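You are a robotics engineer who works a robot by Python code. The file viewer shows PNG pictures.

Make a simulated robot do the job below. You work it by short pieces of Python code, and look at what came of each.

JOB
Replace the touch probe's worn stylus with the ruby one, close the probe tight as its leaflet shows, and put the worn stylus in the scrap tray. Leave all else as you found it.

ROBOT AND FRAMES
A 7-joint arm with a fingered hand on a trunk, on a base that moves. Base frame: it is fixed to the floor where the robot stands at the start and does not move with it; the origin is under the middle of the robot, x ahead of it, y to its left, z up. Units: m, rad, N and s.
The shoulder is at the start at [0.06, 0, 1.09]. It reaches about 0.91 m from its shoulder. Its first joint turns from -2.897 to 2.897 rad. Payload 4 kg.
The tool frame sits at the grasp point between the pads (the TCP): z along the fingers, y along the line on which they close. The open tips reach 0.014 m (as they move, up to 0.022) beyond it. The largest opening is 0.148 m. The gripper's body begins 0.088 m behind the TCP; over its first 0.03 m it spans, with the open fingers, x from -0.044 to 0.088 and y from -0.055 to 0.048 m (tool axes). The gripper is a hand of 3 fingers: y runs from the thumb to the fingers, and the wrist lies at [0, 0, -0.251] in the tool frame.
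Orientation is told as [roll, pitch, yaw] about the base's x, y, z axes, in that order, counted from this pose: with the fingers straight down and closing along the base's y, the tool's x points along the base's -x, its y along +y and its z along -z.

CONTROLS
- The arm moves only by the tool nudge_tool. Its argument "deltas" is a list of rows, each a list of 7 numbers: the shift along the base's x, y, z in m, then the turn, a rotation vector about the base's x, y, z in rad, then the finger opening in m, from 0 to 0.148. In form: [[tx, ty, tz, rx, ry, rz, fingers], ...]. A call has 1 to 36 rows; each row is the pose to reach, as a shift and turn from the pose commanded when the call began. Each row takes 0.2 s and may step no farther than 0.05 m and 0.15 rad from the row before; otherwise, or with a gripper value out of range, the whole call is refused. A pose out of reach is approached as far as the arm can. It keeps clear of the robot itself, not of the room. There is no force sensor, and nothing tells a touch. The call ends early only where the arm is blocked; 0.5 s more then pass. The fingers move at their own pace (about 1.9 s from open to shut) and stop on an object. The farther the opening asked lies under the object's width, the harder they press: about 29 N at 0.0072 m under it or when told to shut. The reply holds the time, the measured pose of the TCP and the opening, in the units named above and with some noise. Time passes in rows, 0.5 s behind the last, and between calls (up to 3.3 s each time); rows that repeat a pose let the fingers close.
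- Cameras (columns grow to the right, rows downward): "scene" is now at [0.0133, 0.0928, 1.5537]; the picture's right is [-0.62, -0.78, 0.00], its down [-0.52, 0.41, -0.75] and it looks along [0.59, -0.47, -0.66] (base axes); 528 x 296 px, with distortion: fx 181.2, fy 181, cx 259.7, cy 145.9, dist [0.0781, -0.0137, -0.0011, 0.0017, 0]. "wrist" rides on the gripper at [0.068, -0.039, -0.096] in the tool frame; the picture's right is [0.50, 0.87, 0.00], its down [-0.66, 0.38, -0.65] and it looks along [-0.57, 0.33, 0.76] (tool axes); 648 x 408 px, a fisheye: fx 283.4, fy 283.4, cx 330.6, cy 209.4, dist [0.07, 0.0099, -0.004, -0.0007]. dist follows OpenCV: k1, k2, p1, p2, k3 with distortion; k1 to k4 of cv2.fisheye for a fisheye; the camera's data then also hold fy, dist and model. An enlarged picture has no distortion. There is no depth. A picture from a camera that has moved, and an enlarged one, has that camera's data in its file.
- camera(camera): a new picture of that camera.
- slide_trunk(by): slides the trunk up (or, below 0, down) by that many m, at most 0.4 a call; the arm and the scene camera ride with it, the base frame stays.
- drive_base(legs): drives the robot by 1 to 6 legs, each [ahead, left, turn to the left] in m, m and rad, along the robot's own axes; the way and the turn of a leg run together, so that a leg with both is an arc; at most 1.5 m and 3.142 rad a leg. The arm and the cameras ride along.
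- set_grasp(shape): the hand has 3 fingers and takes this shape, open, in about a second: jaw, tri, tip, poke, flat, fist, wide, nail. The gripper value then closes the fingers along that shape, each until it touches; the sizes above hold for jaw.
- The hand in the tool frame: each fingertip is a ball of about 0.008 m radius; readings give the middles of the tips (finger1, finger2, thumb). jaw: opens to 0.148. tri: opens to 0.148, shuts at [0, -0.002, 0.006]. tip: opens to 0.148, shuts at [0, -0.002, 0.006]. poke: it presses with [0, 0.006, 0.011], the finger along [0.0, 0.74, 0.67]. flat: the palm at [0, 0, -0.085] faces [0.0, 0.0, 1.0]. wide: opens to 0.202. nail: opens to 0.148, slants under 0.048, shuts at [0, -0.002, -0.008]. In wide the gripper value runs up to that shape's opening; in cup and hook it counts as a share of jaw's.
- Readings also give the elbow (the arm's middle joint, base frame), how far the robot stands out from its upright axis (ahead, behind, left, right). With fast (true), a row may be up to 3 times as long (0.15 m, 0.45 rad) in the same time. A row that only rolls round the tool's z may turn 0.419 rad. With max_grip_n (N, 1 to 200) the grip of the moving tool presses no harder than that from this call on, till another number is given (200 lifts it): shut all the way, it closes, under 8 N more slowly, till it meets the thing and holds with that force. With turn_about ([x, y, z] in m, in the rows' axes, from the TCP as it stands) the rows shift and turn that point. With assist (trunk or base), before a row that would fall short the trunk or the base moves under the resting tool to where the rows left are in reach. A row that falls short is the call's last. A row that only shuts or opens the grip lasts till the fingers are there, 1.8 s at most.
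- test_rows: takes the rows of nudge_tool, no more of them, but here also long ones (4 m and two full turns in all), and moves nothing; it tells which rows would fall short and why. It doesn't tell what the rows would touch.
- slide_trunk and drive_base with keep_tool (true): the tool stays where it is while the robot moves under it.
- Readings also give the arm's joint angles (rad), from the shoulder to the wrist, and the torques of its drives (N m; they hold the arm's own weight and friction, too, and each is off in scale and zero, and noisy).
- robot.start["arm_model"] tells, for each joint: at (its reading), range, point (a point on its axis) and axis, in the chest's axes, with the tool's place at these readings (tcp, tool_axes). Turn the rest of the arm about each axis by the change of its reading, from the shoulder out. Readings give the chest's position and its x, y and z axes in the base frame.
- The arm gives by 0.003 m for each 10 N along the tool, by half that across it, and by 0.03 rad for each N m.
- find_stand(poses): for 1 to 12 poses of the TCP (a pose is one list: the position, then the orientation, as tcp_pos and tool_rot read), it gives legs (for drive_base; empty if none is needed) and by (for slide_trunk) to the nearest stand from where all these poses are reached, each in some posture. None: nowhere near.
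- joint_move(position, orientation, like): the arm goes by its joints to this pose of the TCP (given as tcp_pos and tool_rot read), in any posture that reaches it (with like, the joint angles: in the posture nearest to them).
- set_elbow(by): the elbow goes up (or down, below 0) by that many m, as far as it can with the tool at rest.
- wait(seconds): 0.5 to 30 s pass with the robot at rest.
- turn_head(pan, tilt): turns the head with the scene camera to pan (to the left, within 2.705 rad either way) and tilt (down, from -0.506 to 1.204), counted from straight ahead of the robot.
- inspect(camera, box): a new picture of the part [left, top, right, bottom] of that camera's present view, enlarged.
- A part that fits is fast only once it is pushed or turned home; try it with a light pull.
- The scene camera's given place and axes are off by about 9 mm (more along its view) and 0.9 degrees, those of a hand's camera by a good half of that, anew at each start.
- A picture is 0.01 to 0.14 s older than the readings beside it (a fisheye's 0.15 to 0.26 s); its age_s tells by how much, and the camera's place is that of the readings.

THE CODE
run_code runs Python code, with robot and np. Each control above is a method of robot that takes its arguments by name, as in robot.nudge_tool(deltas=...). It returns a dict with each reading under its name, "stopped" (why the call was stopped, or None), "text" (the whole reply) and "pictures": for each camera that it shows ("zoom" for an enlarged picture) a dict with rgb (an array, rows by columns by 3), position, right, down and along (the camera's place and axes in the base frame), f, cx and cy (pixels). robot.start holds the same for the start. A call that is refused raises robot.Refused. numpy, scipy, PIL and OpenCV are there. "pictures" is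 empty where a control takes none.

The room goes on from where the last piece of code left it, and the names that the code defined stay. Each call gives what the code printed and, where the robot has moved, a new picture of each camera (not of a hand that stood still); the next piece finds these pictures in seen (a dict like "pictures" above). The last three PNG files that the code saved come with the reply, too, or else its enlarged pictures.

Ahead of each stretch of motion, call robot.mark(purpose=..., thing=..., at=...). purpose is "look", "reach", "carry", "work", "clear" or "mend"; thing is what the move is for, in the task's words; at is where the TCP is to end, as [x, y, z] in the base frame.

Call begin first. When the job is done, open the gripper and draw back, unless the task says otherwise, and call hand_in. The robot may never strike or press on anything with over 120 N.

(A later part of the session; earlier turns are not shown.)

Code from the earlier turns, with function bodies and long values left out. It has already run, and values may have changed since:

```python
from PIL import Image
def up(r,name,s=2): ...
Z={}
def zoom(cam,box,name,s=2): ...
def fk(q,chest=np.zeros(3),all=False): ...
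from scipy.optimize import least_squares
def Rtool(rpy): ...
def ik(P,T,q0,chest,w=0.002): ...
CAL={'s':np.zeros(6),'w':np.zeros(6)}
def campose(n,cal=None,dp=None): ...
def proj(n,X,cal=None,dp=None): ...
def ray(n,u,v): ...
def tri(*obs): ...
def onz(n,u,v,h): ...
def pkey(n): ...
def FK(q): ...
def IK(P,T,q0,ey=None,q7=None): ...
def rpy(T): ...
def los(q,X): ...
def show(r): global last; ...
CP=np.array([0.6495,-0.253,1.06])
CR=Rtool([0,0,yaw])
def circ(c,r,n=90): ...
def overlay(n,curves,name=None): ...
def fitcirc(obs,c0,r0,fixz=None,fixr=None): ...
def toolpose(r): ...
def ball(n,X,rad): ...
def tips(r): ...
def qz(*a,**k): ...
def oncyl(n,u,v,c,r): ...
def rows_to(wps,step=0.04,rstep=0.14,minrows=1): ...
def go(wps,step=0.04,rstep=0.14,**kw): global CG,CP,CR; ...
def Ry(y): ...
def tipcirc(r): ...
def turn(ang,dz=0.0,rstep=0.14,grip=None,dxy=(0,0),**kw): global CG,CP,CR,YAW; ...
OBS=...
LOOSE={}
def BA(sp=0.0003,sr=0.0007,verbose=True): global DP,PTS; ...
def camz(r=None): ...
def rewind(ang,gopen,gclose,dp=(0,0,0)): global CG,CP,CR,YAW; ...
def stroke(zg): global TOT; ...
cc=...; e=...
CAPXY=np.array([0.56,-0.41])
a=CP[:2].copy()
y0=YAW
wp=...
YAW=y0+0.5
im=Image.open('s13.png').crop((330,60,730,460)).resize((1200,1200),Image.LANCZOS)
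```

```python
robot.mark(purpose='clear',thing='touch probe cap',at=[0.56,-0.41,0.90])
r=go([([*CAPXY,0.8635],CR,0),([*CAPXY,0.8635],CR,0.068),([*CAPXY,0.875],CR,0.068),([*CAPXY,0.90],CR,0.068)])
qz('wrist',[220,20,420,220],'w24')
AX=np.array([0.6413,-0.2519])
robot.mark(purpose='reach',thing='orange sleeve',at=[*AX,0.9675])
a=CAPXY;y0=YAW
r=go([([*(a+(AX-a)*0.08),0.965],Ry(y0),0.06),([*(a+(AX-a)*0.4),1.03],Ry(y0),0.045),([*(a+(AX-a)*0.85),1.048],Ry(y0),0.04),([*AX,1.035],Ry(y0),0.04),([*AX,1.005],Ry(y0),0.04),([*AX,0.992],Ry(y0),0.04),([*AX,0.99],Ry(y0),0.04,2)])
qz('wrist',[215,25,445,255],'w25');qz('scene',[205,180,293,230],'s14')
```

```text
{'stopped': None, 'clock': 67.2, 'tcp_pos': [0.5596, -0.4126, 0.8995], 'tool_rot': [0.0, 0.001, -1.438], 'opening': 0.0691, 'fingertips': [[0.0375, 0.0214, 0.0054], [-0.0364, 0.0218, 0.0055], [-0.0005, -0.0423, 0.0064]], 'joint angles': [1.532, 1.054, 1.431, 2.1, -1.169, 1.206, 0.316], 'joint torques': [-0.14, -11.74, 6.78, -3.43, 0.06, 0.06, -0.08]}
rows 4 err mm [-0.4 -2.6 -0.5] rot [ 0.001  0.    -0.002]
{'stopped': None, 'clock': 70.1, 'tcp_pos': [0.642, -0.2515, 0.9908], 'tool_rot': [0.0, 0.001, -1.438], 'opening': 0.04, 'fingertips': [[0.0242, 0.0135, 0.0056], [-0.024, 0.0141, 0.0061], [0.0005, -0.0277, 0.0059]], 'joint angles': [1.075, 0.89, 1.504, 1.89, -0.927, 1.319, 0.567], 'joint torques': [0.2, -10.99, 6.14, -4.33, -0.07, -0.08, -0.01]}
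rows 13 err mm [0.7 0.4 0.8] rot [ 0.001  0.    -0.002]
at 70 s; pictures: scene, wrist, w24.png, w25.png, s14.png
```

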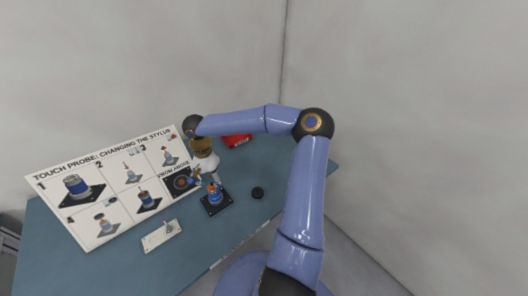

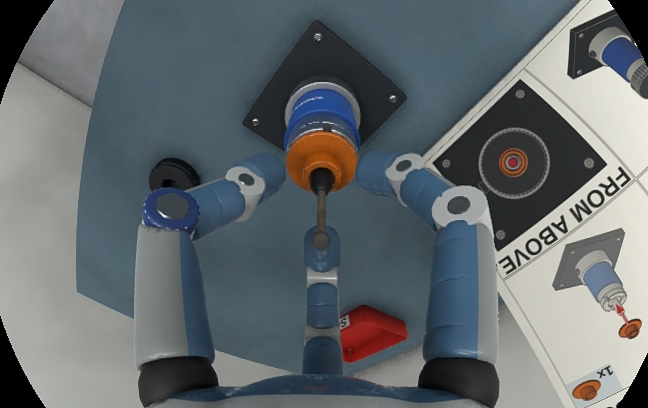

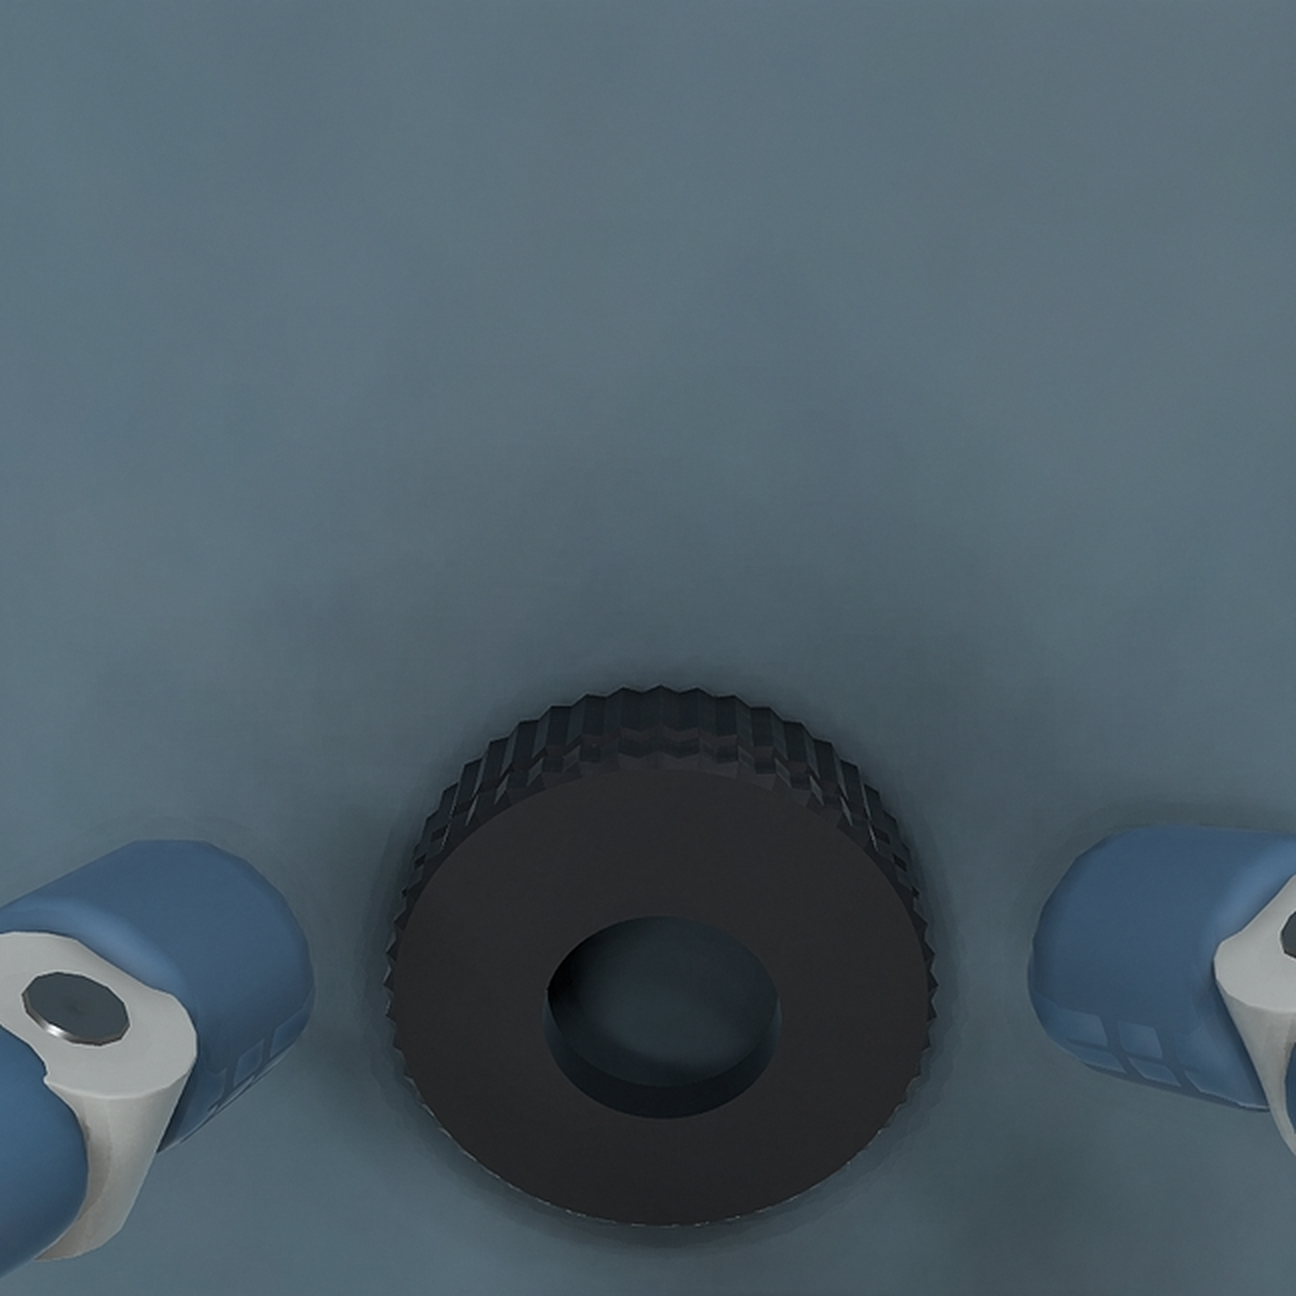

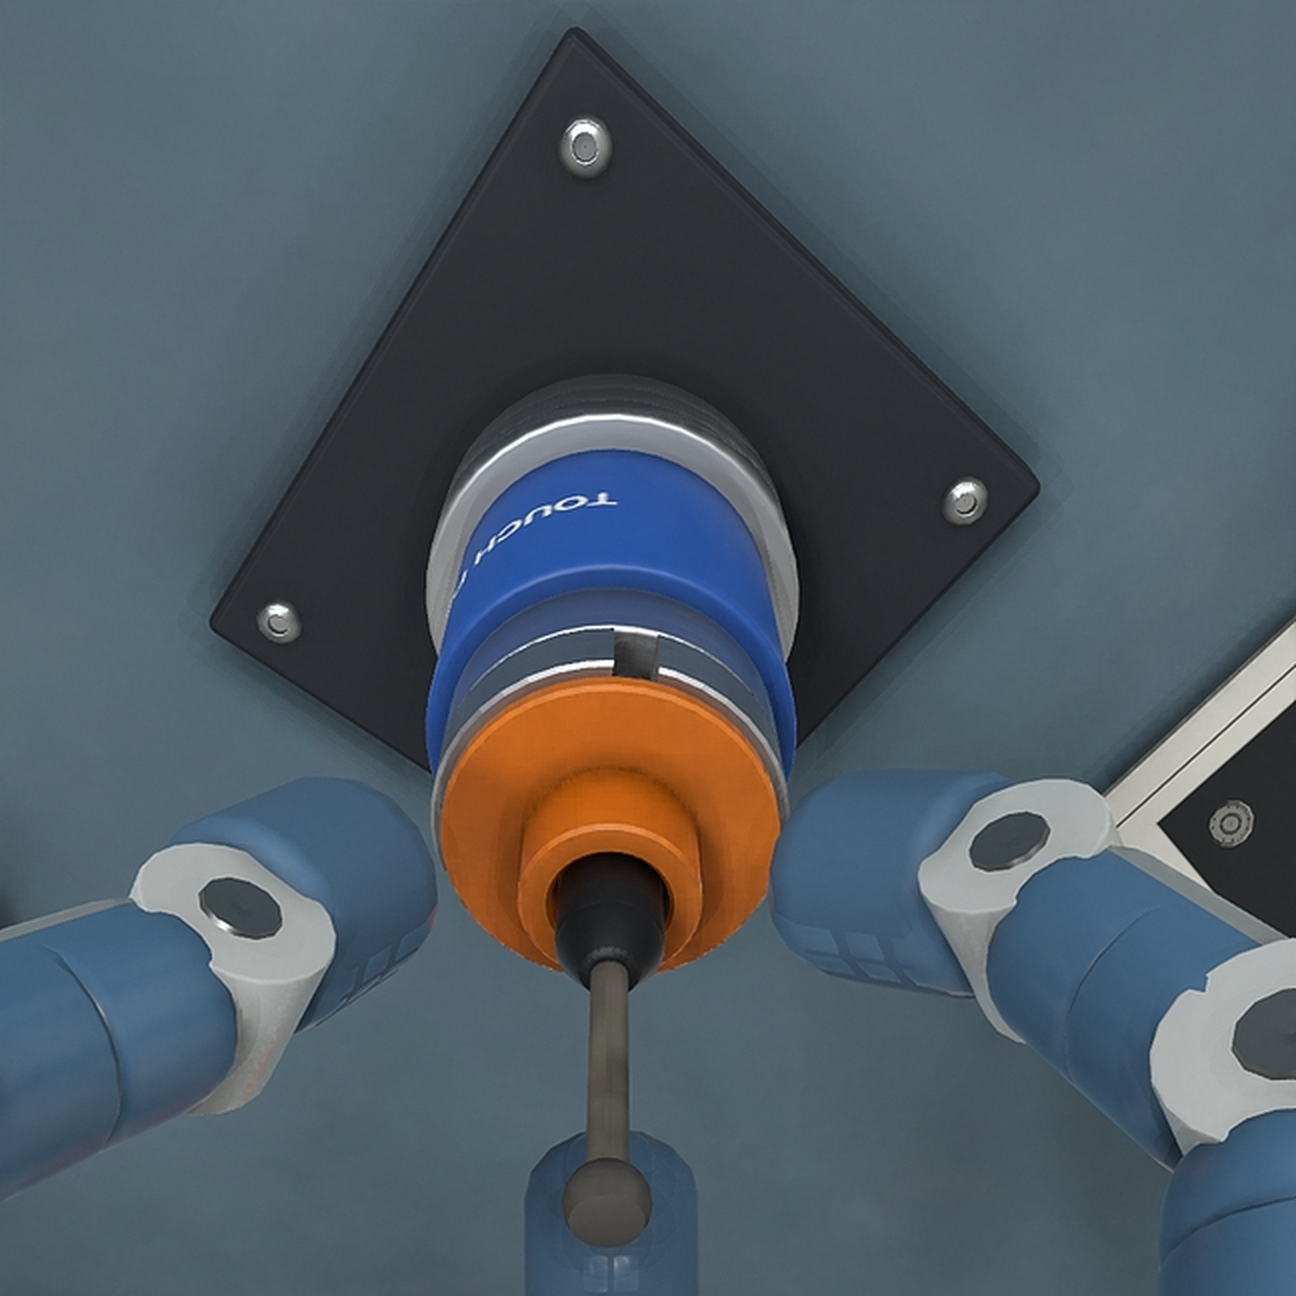

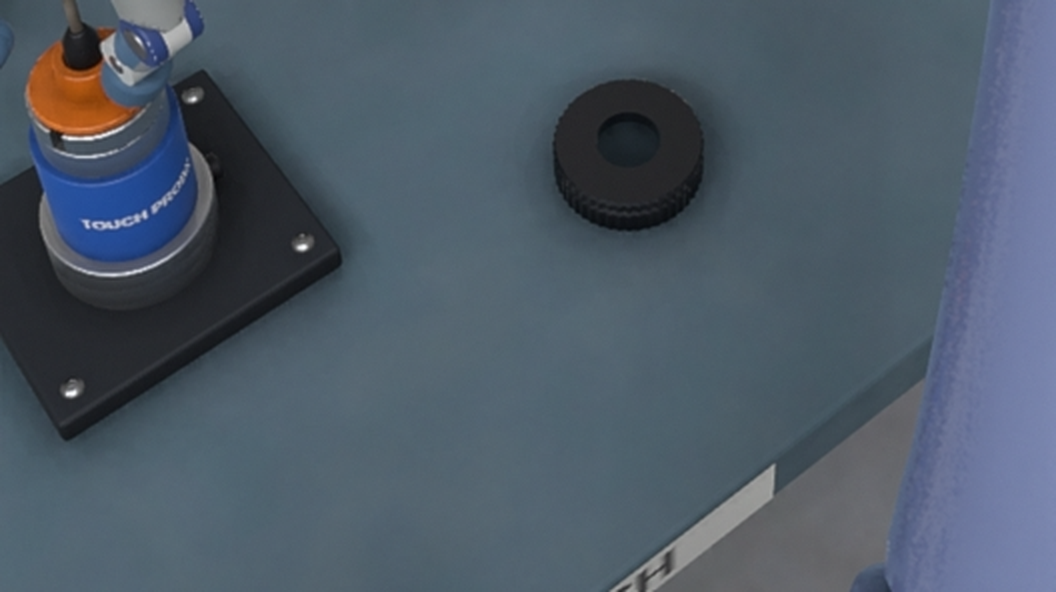

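```python
OBS+=[('w25','A',585,147),('w25','B',279,621),('w25','C',965,500),('w25','T',607,1202),('w23','B',626,944),('w23','D',755,1196),('s13','A',487,552),('s13','B',716,408),('s13','C',388,390),('s13','D',608,263),('s13','T',474,132)]
BA(sp=0.0006,sr=0.001)
def ray(n,u,v):
    z=Z[n];p,R=campose(n,None,DP.get(pkey(n)));s=z['s'];u=(u+0.5)/s-0.5; v=(v+0.5)/s-0.5
    d=R@np.array([(u-z['cx'])/z['f'],(v-z['cy'])/z['f'],1]);return p,d/np.linalg.norm(d)
AX=np.mean([PTS[k] for k in 'ABCD'],0)[:2];print(AX)
def fitax(obs,z0,r0,c=None):
    c=AX if c is None else c
    def res(x):
        o=[]
        for n,u,v in obs:
            p,d=ray(n,u,v);X=p+d*(x[0]-p[2])/d[2];o.append(np.hypot(*(X[:2]-c))-x[1])
        return o
    s=least_squares(res,[z0,r0],x_scale=.001);return s.x.round(4),np.round(np.std(s.fun),5)
print('flange top',fitax([('w25',441,830),('w25',779,820),('w25',612,684),('w25',560,970),('w25',665,970)],.953,.02))
print('neck top',fitax([('w25',519,897),('w25',702,897),('w25',611,823)],.964,.01))
print('neck base',oncyl('w25',611,767,AX,.0105))
print('neck hole',fitax([('w25',547,900),('w25',672,900),('w25',611,853)],.964,.007))
print('head top',fitax([('w25',432,815),('w25',790,805),('w25',600,663)],.95,.021))
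for u,v in ((613,628),(658,635),(614,670),(658,677)):
    X=oncyl('w25',u,v,AX,.0215);print(X,np.degrees(np.arctan2(*(X[:2]-AX)[::-1])))
print('cap on bench',fitcirc([('s14',556,145),('s14',702,138),('s14',628,80),('s14',630,203)],[.56,-.41,.866],.0265,fixz=.8655))
```

```text
cost 39.0 78
{'s': array([-0.0054,  0.0027,  0.0062,  0.0022, -0.0025,  0.0028]), 'w': array([ 0.0027, -0.0033, -0.0086,  0.0092,  0.0143,  0.0059])} [0.0003 0.002  0.0023 0.0012 0.0011 0.0013]
A [ 0.6019 -0.206   0.8582] [0.0003 0.0003 0.003 ]
B [ 0.6004 -0.2962  0.8582] [0.0002 0.0002 0.003 ]
C [ 0.6819 -0.2073  0.8581] [0.0003 0.0003 0.003 ]
D [ 0.6804 -0.2975  0.8582] [0.0003 0.0003 0.003 ]
E [ 0.6215 -0.0838  0.8508] [0.0004 0.0004 0.0031]
F [ 0.6675 -0.0847  0.8509] [0.0004 0.0004 0.0031]
G [0.6232 0.0222 0.8509] [0.0006 0.0006 0.0031]
H [0.6693 0.0214 0.8509] [0.0006 0.0006 0.0031]
L1 [ 0.8826 -0.5954  0.8538] [0.0021 0.0008 0.0035]
L2 [ 0.8813 -0.5951  0.8749] [0.002  0.0008 0.0035]
L3 [ 0.8868 -0.505   0.8533] [0.0017 0.0007 0.0034]
L4 [ 0.8858 -0.5047  0.8743] [0.0017 0.0006 0.0033]
R [ 0.6448 -0.0595  0.9215] [0.0005 0.0005 0.0031]
T [ 0.6408 -0.2515  1.0101] [0.0003 0.0003 0.003 ]
[]
dp [('s1', [-0.1, 0.1, -0.1, -0.1, 0.3, -0.0]), ('s13', [0.1, 0.0, -0.0, -0.1, -0.2, 0.1]), ('s8', [0.1, -0.1, 0.0, 0.1, -0.2, -0.1]), ('w1', [-0.6, -0.2, 0.0, -0.2, 0.6, -0.1]), ('w4', [-0.2, 0.1, -0.3, -0.2, 0.2, -0.8]), ('w23', [0.3, 0.4, 0.5, 0.2, -0.3, 0.0]), ('w13c', [-0.1, 0.6, -0.3, -0.5, 0.6, -5.3]), ('w25', [-0.3, -1.0, 1.1, -0.2, -0.3, -0.2]), ('w12b', [-0.1, -0.4, -0.1, -1.1, 0.1, -89.8]), ('w14', [0.4, 0.1, 0.3, 0.6, -0.9, -76.2]), ('w10', [-0.3, 0.2, 0.1, 0.1, 0.2, -0.0]), ('w11', [1.1, 0.1, -0.2, -0.0, -0.6, -0.1]), ('w6', [-0.5, -0.1, -1.1, -0.1, 0.8, 1.4])]
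centre [ 0.6412 -0.2518  0.8582]
[ 0.64118593 -0.25177483]
flange top (array([0.9499, 0.0204]), np.float64(2e-05))
neck top (array([0.9629, 0.0104]), np.float64(4e-05))
neck base [ 0.6349 -0.2433  0.9506]
neck hole (array([0.9638, 0.0071]), np.float64(6e-05))
head top (array([0.9476, 0.0219]), np.float64(0.00011))
[ 0.6285 -0.2344  0.9371] 126.13439372607122
[ 0.6332 -0.2318  0.9373] 111.79150316610611
[ 0.6286 -0.2343  0.9486] 125.76263000779875
[ 0.6329 -0.2319  0.9489] 112.63152429760406
cap on bench (array([ 0.5568, -0.4105,  0.8655,  0.0267]), np.float64(0.0001))
at 70 s; pictures: none, as the robot has not moved
```

```python
import inspect as _i
_BA=BA
def BA(sp=0.0006,sr=0.001,verbose=True):
    global PTS,DP,AX
    names=sorted({o[1] for o in OBS if sum(1 for k in OBS if k[1]==o[1])>1})
    O=[o for o in OBS if o[1] in names]
    keys=sorted({pkey(o[0]) for o in O})
    S=np.array([[sp,sp,sp,sr,sr,sr]]*len(keys))
    for n,s in LOOSE.items():
        if pkey(n) in keys:S[keys.index(pkey(n))]=s
    X0=np.array([tri(*[(o[0],o[2],o[3]) for o in O if o[1]==k])[0] for k in names])
    def un(x):
        D=x[12+3*len(names):].reshape(-1,6);return {'s':x[:6],'w':x[6:12]},x[12:12+3*len(names)].reshape(-1,3),D
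    lev=np.zeros((len(keys),3))
    for o in O:
        if o[0][0]=='w':
            a=Z[o[0]]['along'];h=np.r_[a[:2],0];lev[keys.index(pkey(o[0]))]=-0.078*h/np.linalg.norm(h)
    def full(D): 
        E=D.copy();E[:,:3]+=np.cross(D[:,3:]*[0,0,1],lev);return E
    def res(x):
        cal,X,D=un(x);r=[];E=full(D)
        for n,k,u,v in O:
            sig=max(1.5,0.00015*Z[n]['f']*Z[n]['s']/np.linalg.norm(X[names.index(k)]-Z[n]['position']))
            r+=list((proj(n,X[names.index(k)],cal,E[keys.index(pkey(n))])-[u,v])/sig)
        r+=list(cal['s']/[.005,.005,.008,.01,.01,.01])+list(cal['w']/[.003,.003,.004,.006,.006,.006])
        r+=list((D/S).ravel())
        for grp in ('ABCD','EFGH'):
            zs=[X[names.index(k)][2] for k in grp];r+=list((zs-np.mean(zs))/0.0002)
        r+=[(np.mean([X[names.index(k)][2] for k in 'ABCD'])-0.8607)/0.0001]
        return np.array(r)
    s=least_squares(res,np.r_[CAL['s'],CAL['w'],X0.ravel(),np.zeros(6*len(keys))],x_scale=0.001)
    cal,X,D=un(s.x);CAL.update(cal);PTS=dict(zip(names,X));DP=dict(zip(keys,full(D)))
    AX=np.mean([PTS[k] for k in 'ABCD'],0)[:2]
    if verbose:
        print('cost',round(s.cost,1),len(O),{k:v.round(4) for k,v in cal.items()})
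        print({k:X[i].round(4).tolist() for i,k in enumerate(names)})
        rr=s.fun[:2*len(O)].reshape(-1,2)
        print([(o[:2],e.round(1).tolist()) for o,e in zip(O,rr) if np.linalg.norm(e)>2])
        k=pkey(O[-1][0]);print('dp last',(D[keys.index(k)]*1000).round(1),'AX',AX.round(4))
BA()
print('flange top',fitax([('w25',441,830),('w25',779,820),('w25',612,684),('w25',560,970),('w25',665,970)],.953,.02))
print('neck top',fitax([('w25',519,897),('w25',702,897),('w25',611,823)],.964,.01))
P=[0.6411,-0.2519]
r=go([([*P,0.974],CR,0.036),([*P,0.9675],CR,0.036),([*P,0.9675],CR,0.0)],max_grip_n=12);print(tipcirc(r))
qz('wrist',[235,110,415,290],'w26')
```

```text
cost 39.3 78 {'s': array([-0.0054,  0.001 ,  0.0047,  0.0023, -0.0025,  0.0029]), 'w': array([ 0.0027, -0.0017, -0.0105,  0.0092,  0.0142,  0.0059])}
{'A': [0.6019, -0.2061, 0.8608], 'B': [0.6004, -0.2962, 0.8607], 'C': [0.6819, -0.2074, 0.8606], 'D': [0.6804, -0.2975, 0.8607], 'E': [0.6215, -0.0839, 0.8534], 'F': [0.6675, -0.0847, 0.8534], 'G': [0.6232, 0.0222, 0.8535], 'H': [0.6693, 0.0214, 0.8534], 'L1': [0.8826, -0.5954, 0.8564], 'L2': [0.8812, -0.5951, 0.8775], 'L3': [0.8868, -0.505, 0.8559], 'L4': [0.8857, -0.5047, 0.8768], 'R': [0.6448, -0.0596, 0.9241], 'T': [0.6408, -0.2515, 1.0126]}
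[]
dp last [ 0.1  0.  -0.  -0.1 -0.2  0.1] AX [ 0.6412 -0.2518]
flange top (array([0.9524, 0.0204]), np.float64(2e-05))
neck top (array([0.9654, 0.0104]), np.float64(4e-05))
{'stopped': None, 'clock': 72.2, 'tcp_pos': [0.6422, -0.2536, 0.9696], 'tool_rot': [0.005, 0.001, -1.436], 'opening': 0.0218, 'fingertips': [[0.0144, 0.0078, 0.0054], [-0.0179, 0.0116, 0.0059], [-0.0004, -0.0181, 0.0064]], 'joint angles': [1.063, 0.906, 1.461, 1.918, -0.958, 1.272, 0.583], 'joint torques': [-0.58, -11.01, 4.93, -3.87, 0.08, -0.13, 0.0]}
rows 3 err mm [ 1.1 -1.7  2.1] rot [ 0.002 -0.005  0.   ]
('centre tool', array([-0.0028,  0.0005]), 'r', 0.0107, 'world', array([ 0.6431, -0.2563,  0.9637]))
at 72 s; pictures: scene, wrist, w26.png
```

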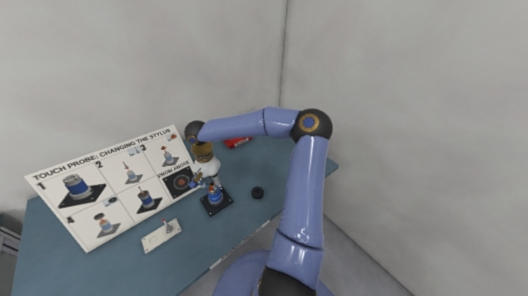

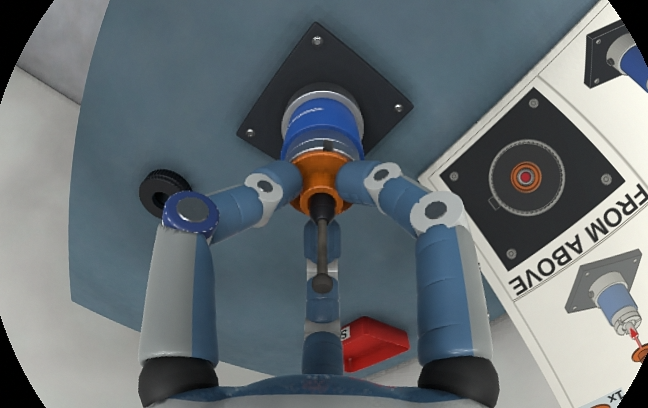

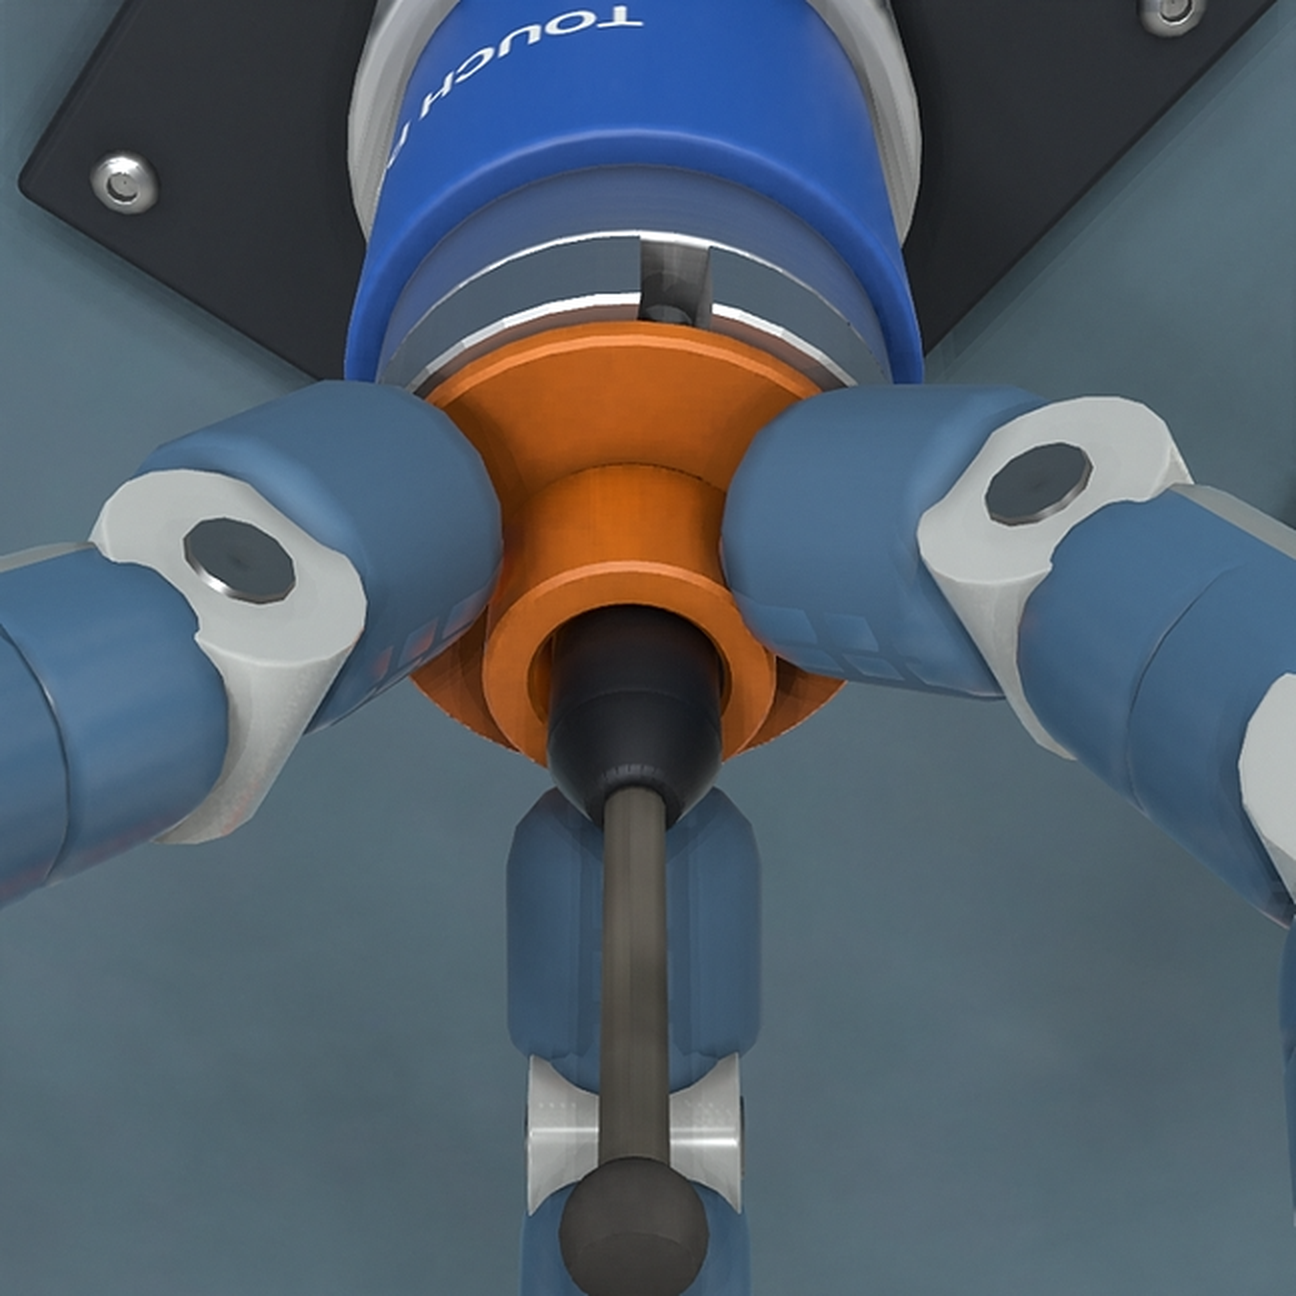

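```python
r=robot.wait(seconds=0.5);show(r);print(tipcirc(r))
qz('wrist',[235,110,415,290],'w27');qz('scene',[170,166,258,216],'s15')
overlay('w27',[ball('w27',X,0.008) for X in tips(r)]+[circ([*AX,0.9654],.0104),circ([*AX,0.9524],.0204)])
overlay('s15',[ball('s15',X,0.008) for X in tips(r)]+[circ([*AX,0.9654],.0104)])
Image.open('ov_s15.png').crop((330,60,730,460)).resize((1200,1200),Image.LANCZOS).save('s15c.png')
print(Z['w27']['position'],Z['w26']['position'],Z['w25']['position'])
```

```text
{'stopped': None, 'clock': 72.7, 'tcp_pos': [0.642, -0.2543, 0.9703], 'tool_rot': [0.003, -0.004, -1.438], 'opening': 0.0208, 'fingertips': [[0.0135, 0.0086, 0.0035], [-0.0194, 0.01, 0.0063], [-0.0004, -0.0181, 0.0064]], 'joint angles': [1.061, 0.904, 1.461, 1.918, -0.958, 1.274, 0.583], 'joint torques': [-0.35, -10.48, 4.65, -3.47, 0.1, -0.08, 0.02]}
('centre tool', array([-0.0033,  0.0004]), 'r', 0.0107, 'world', array([ 0.6428, -0.2576,  0.9649]))
[ 0.5937 -0.191   1.0652] [ 0.5915 -0.1917  1.0663] [ 0.5933 -0.1892  1.0857]
at 73 s; pictures: scene, wrist, ov_w27.png, ov_s15.png, s15c.png
```

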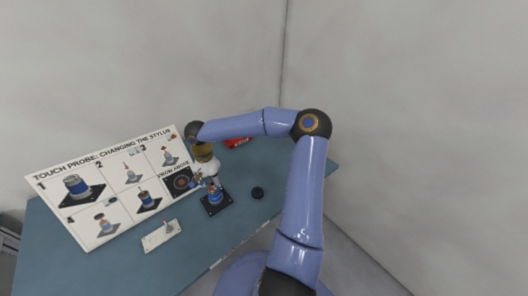

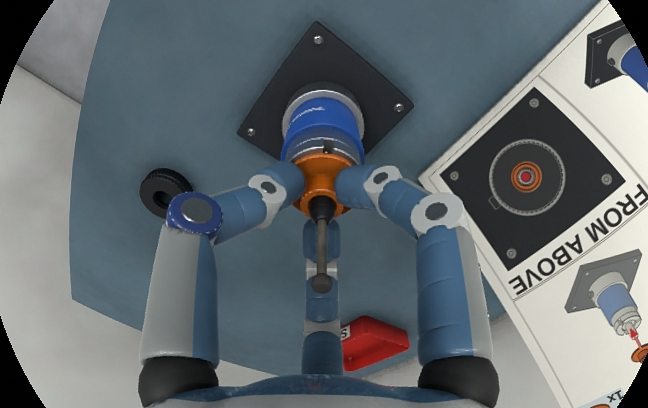

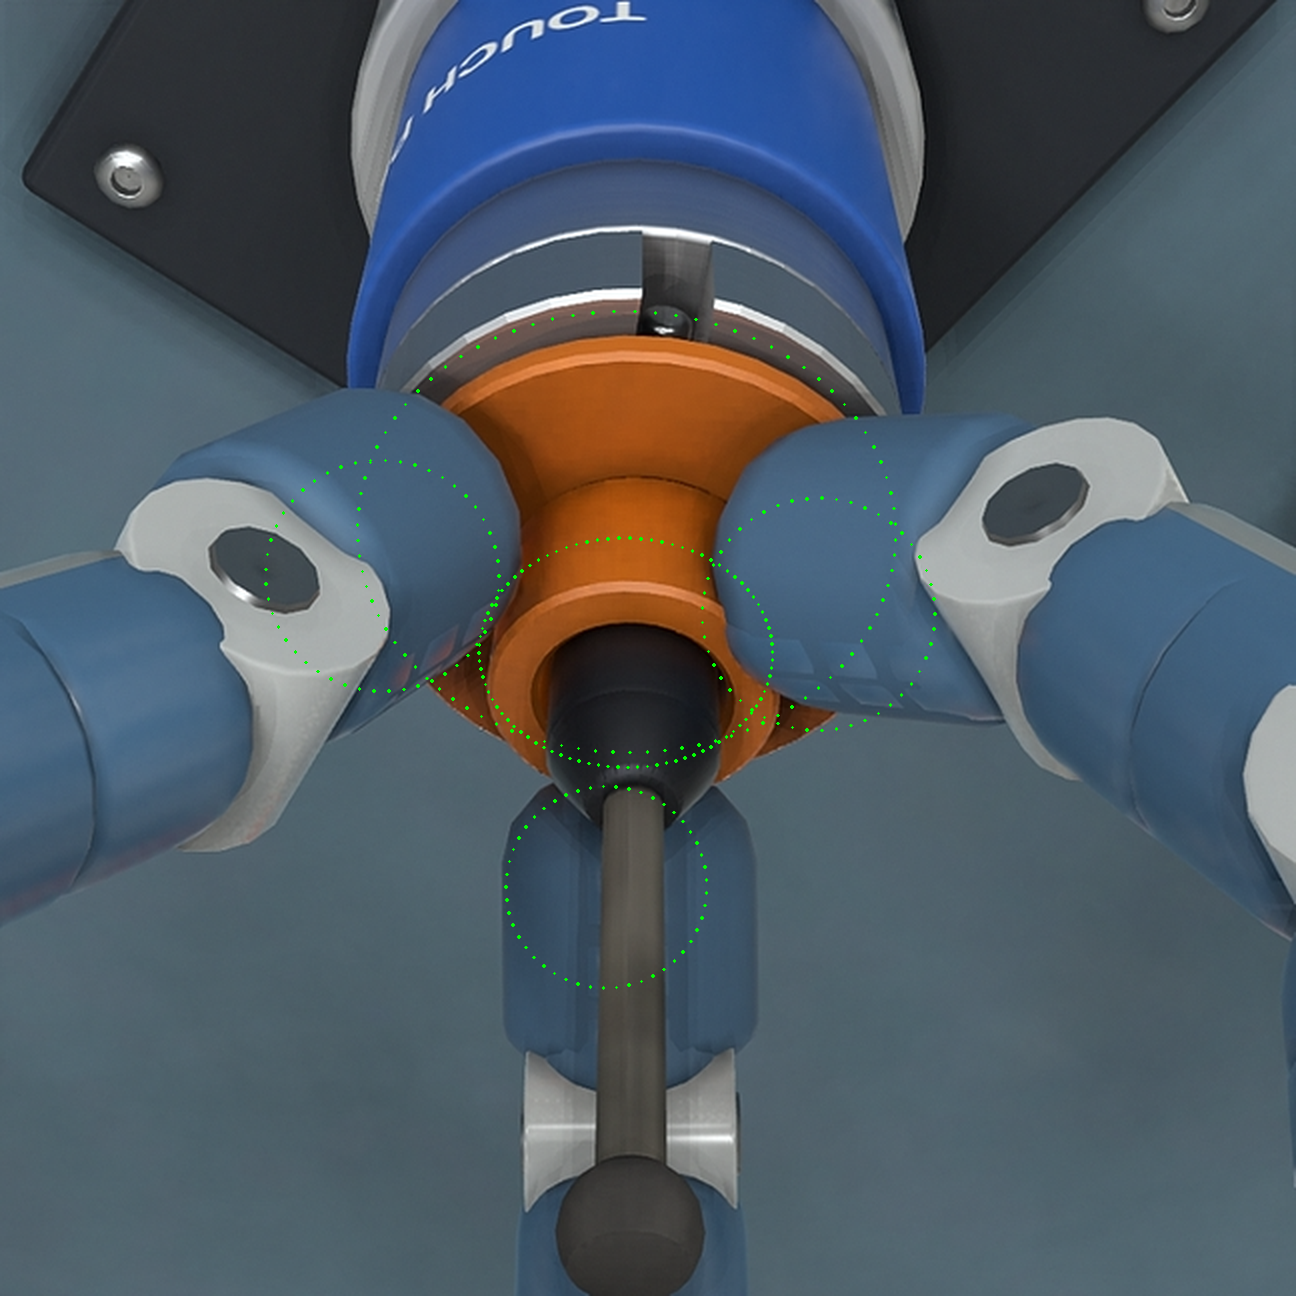

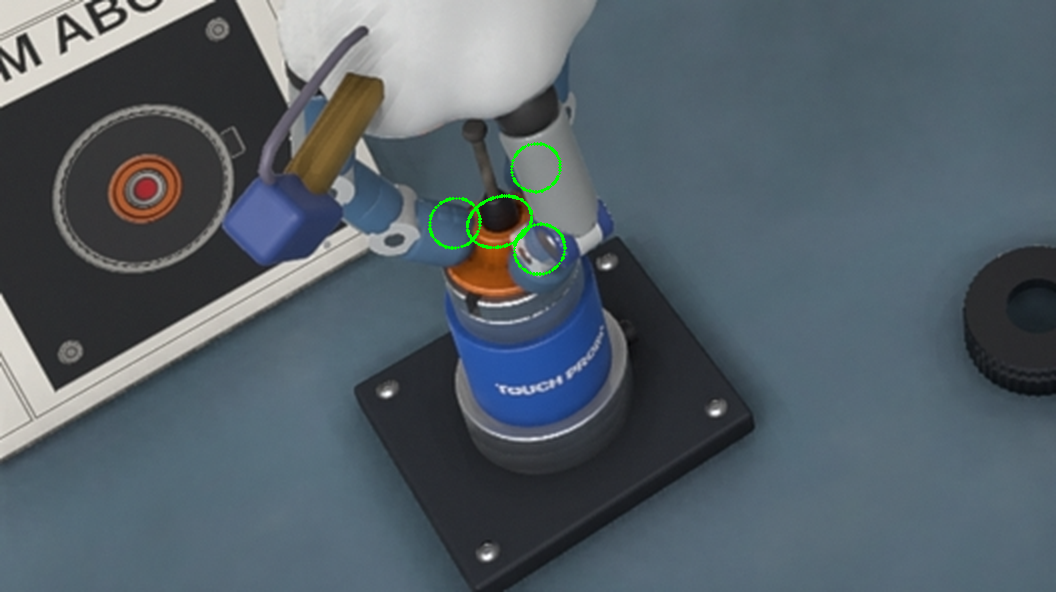

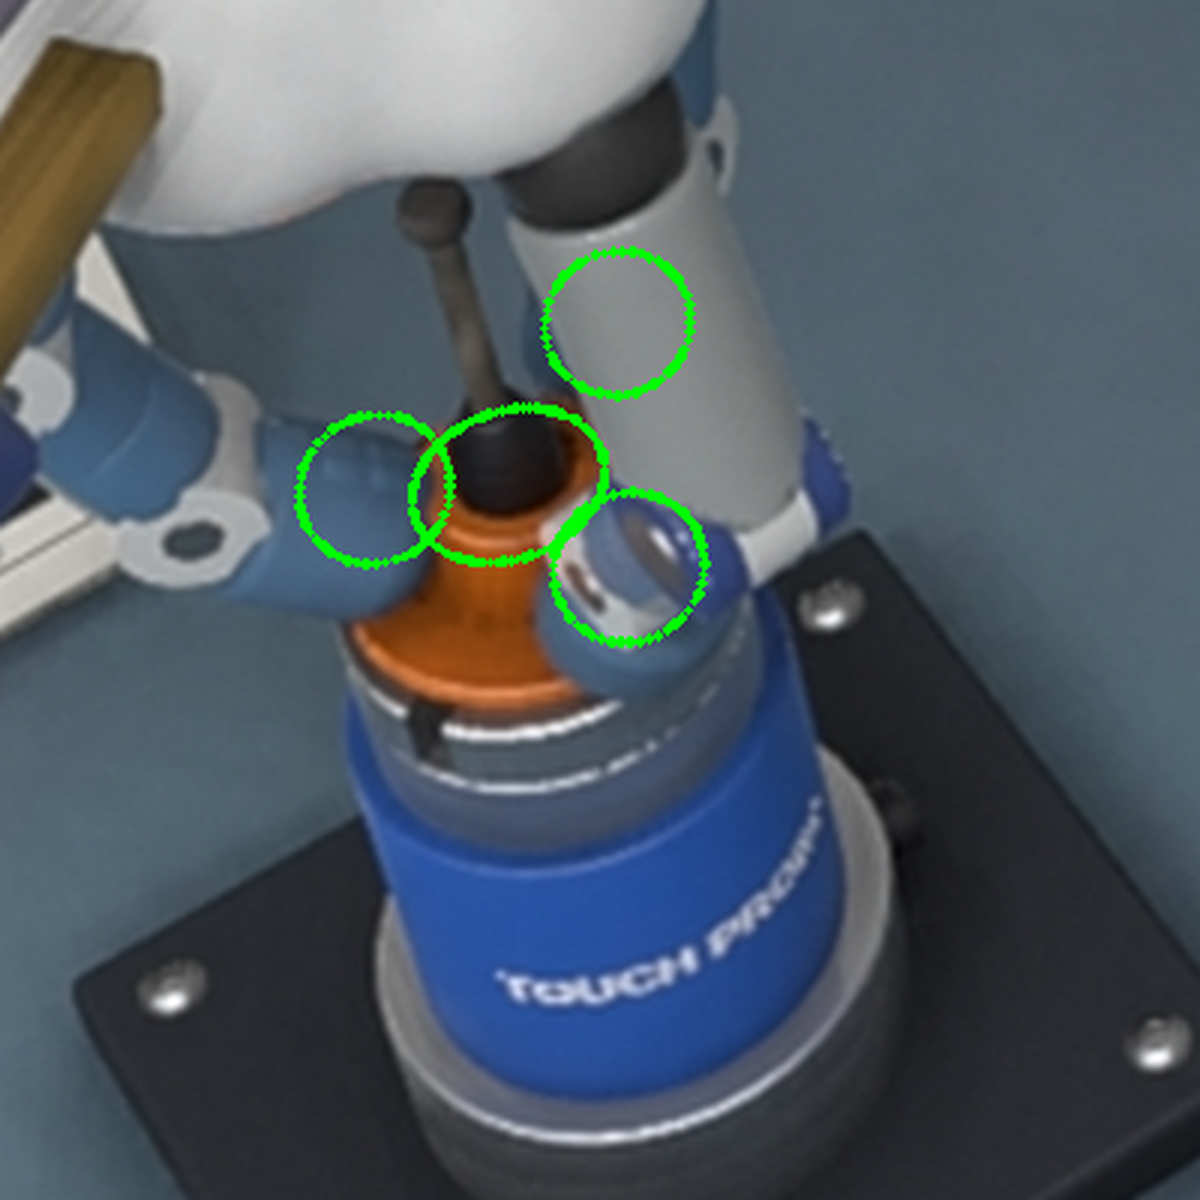

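```python
robot.mark(purpose='mend',thing='orange sleeve',at=[*P,0.971])
r=go([([*P,0.971],CR,0.031),([*P,0.971],CR,0.031),([*P,0.971],CR,0.0),([*P,0.971],CR,0.0)]);print(tipcirc(r))
qz('wrist',[235,110,415,290],'w28')
overlay('w28',[ball('w28',X,0.008) for X in tips(r)]+[circ([*AX,0.9654],.0104),circ([*AX,0.9524],.0204)])
```

```text
{'stopped': None, 'clock': 74.1, 'tcp_pos': [0.6403, -0.2512, 0.9714], 'tool_rot': [0.003, 0.002, -1.438], 'opening': 0.0187, 'fingertips': [[0.0107, 0.0074, 0.0042], [-0.0147, 0.0079, 0.0061], [0.0005, -0.0158, 0.0054]], 'joint angles': [1.063, 0.904, 1.464, 1.916, -0.953, 1.276, 0.581], 'joint torques': [0.01, -11.55, 6.18, -4.3, -0.05, 0.03, -0.04]}
rows 4 err mm [-0.8  0.7  0.4] rot [ 0.002 -0.003 -0.002]
('centre tool', array([-0.0022, -0.0008]), 'r', 0.0072, 'world', array([ 0.6398, -0.2534,  0.9662]))
at 74 s; pictures: scene, wrist, w28.png, ov_w28.png
```

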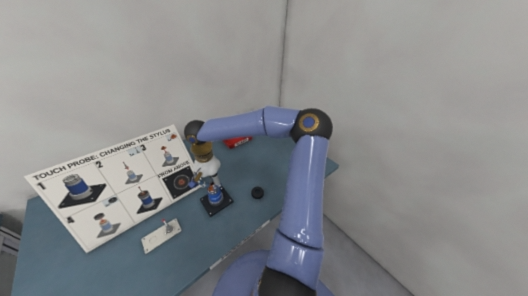

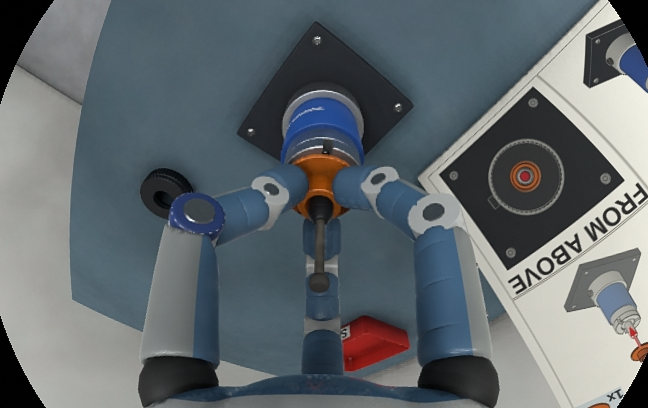

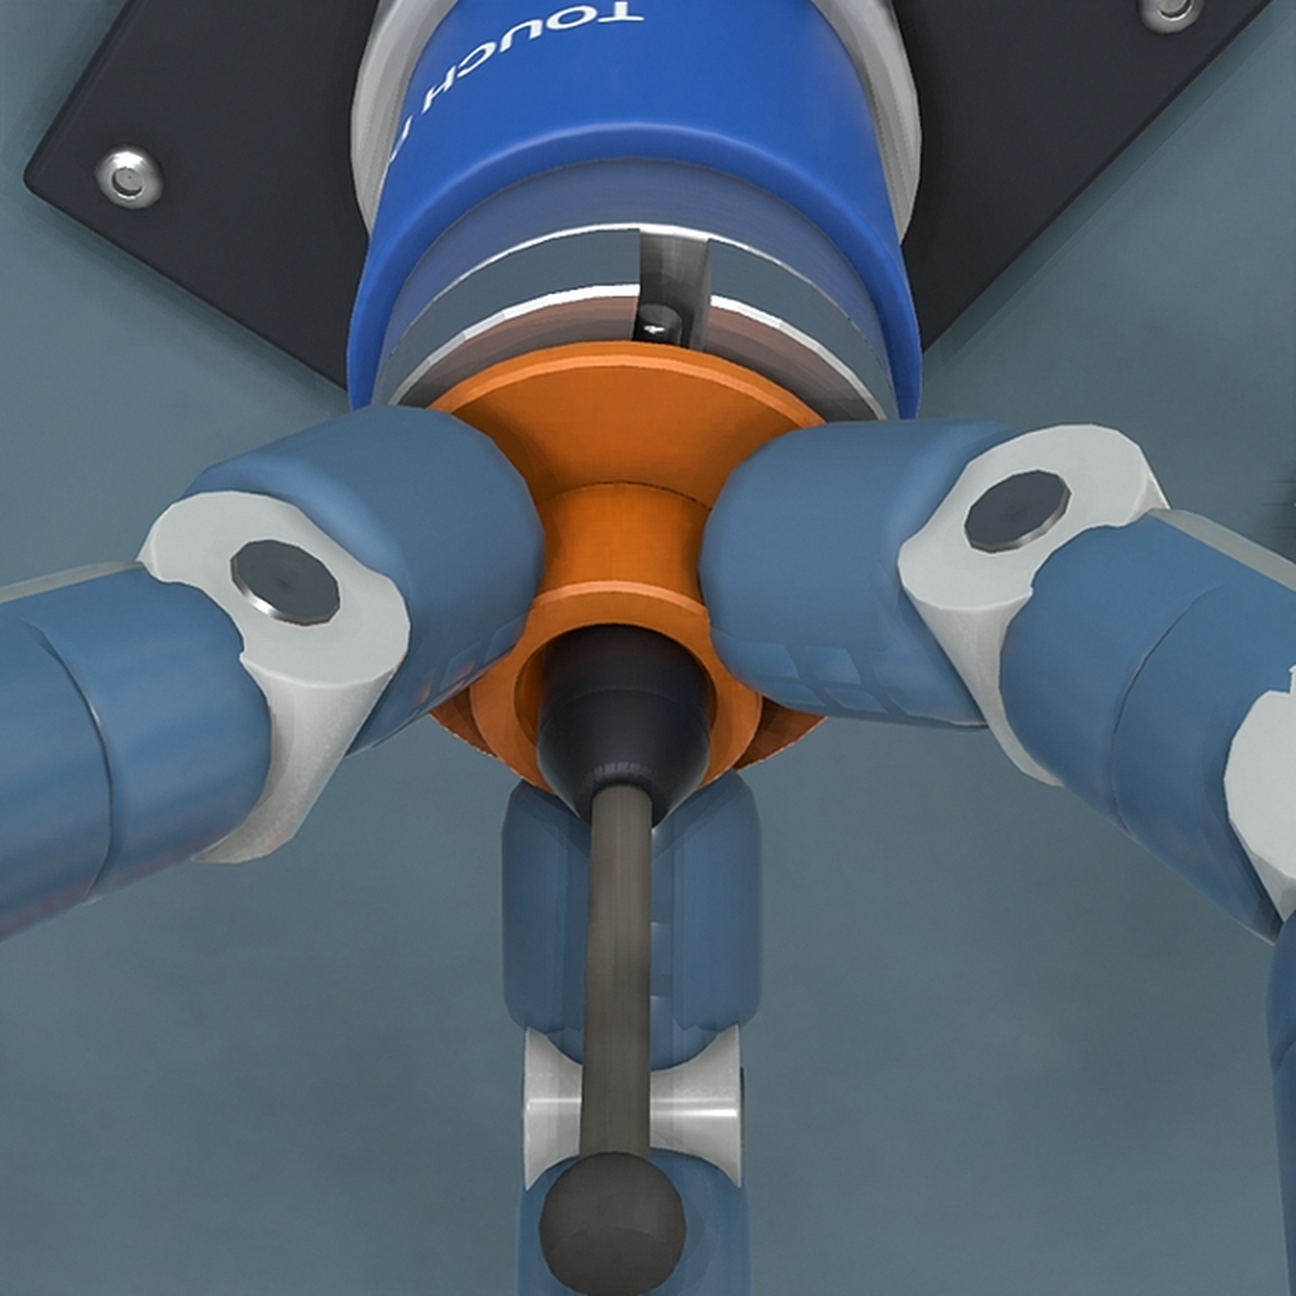

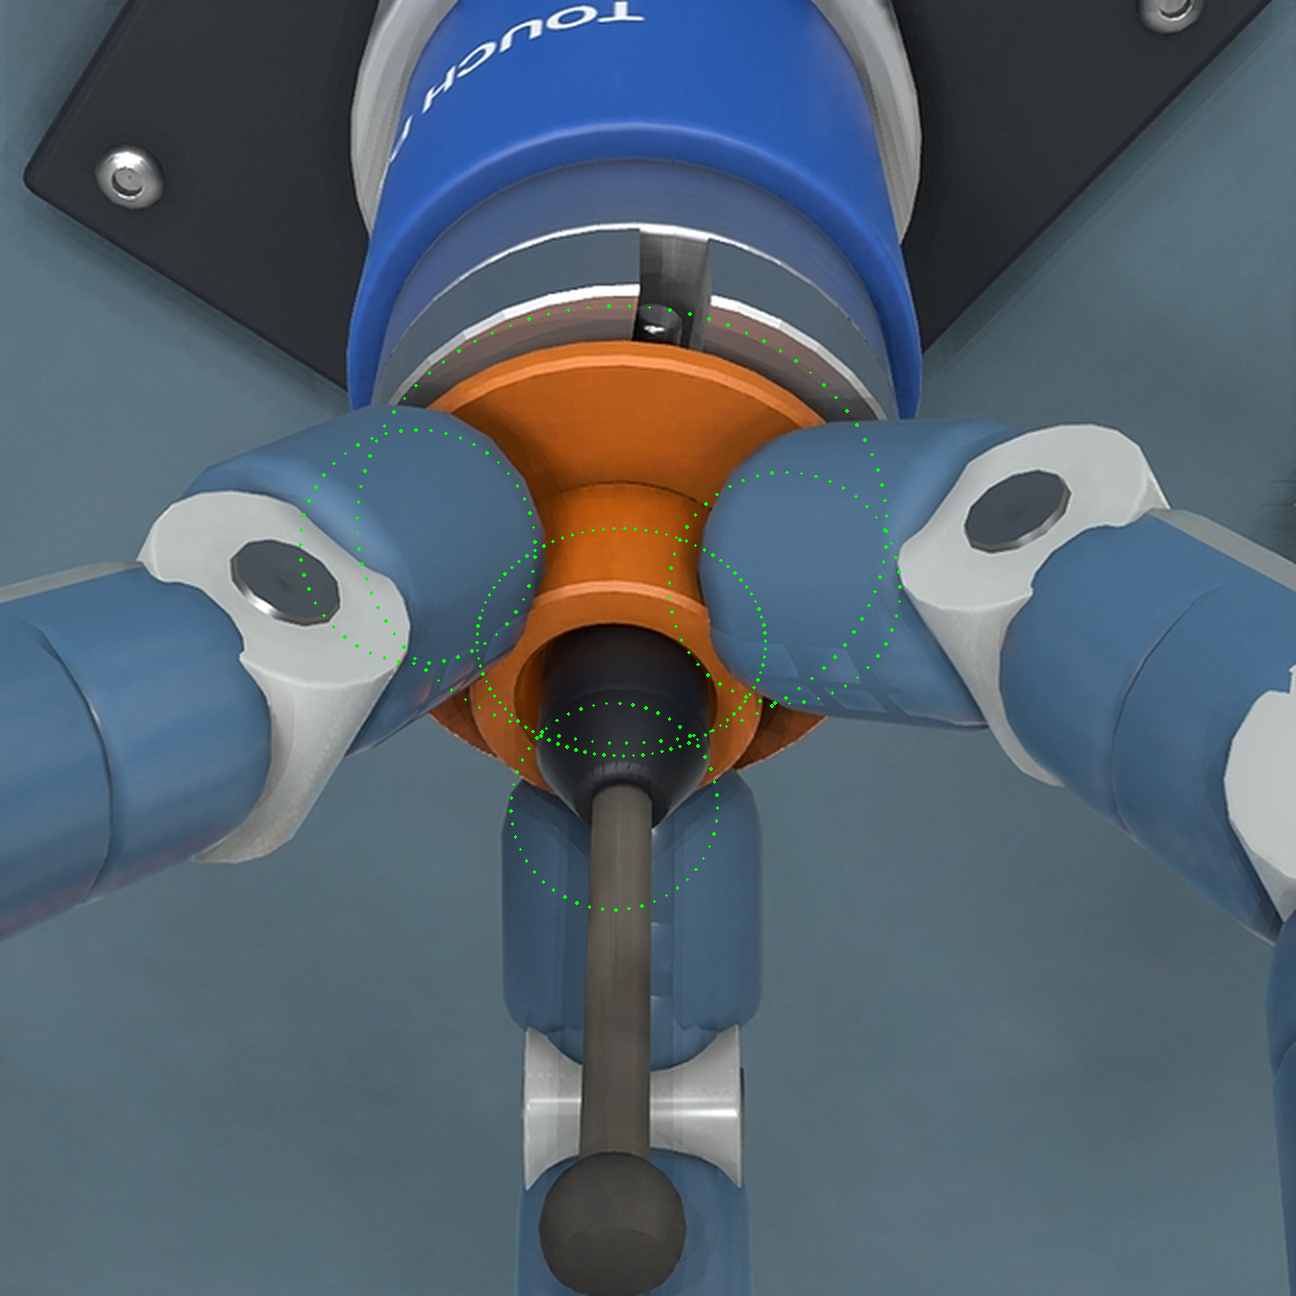

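```python
def fitbody(obs,c0,prior=None):
    # obs: (view,u,v,h,r): points on circles of radius r at height h along the body's axis
    def res(x):
        a=np.array([x[3],x[4],1]);a/=np.linalg.norm(a);o=[]
        for n,u,v,h,rr in obs:
            p,d=ray(n,u,v);c=x[:3]+a*h;X=p+d*((c-p)@a)/(d@a);o.append(np.linalg.norm(X-c)-rr)
        return np.array(o)/0.0001
    s=least_squares(res,np.r_[c0,0,0],x_scale=[.001]*3+[.02]*2)
    return s.x.round(4),np.sqrt(np.diag(np.linalg.inv(s.jac.T@s.jac))).round(4),np.round(np.std(s.fun),2)
qz('scene',[170,166,258,216],'s16');Image.open('s16.png').crop((400,140,620,360)).resize((1100,1100),Image.LANCZOS).save('s16c.png')
print(fitbody([('w28',620,360,0,.0204),('w28',480,392,0,.0204),('w28',780,408,0,.0204),('w28',440,725,0,.0204),('w28',490,757,0,.0204),('w28',820,722,0,.0204),('w28',760,763,0,.0204),
('w28',615,581,.013,.0104),('w28',472,700,.013,.0104),('w28',762,700,.013,.0104),('w28',525,781,.013,.0104),('w28',715,780,.013,.0104),('w28',620,482,0.0005,.0104),('w28',515,700,.0138,.0071),('w28',615,624,.0138,.0071)],[*AX,.955]))
print('B seen',onz('w28',129,177,.8607),PTS['B'])
```

```text
(array([ 0.6431, -0.2543,  0.9546, -0.0333, -0.0085]), array([0.0001, 0.0002, 0.0002, 0.0036, 0.0033]), np.float64(1.26))
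B seen [ 0.6015 -0.2969  0.8607] [ 0.60041663 -0.29618755  0.86068384]
at 74 s; pictures: s16.png, s16c.png
```

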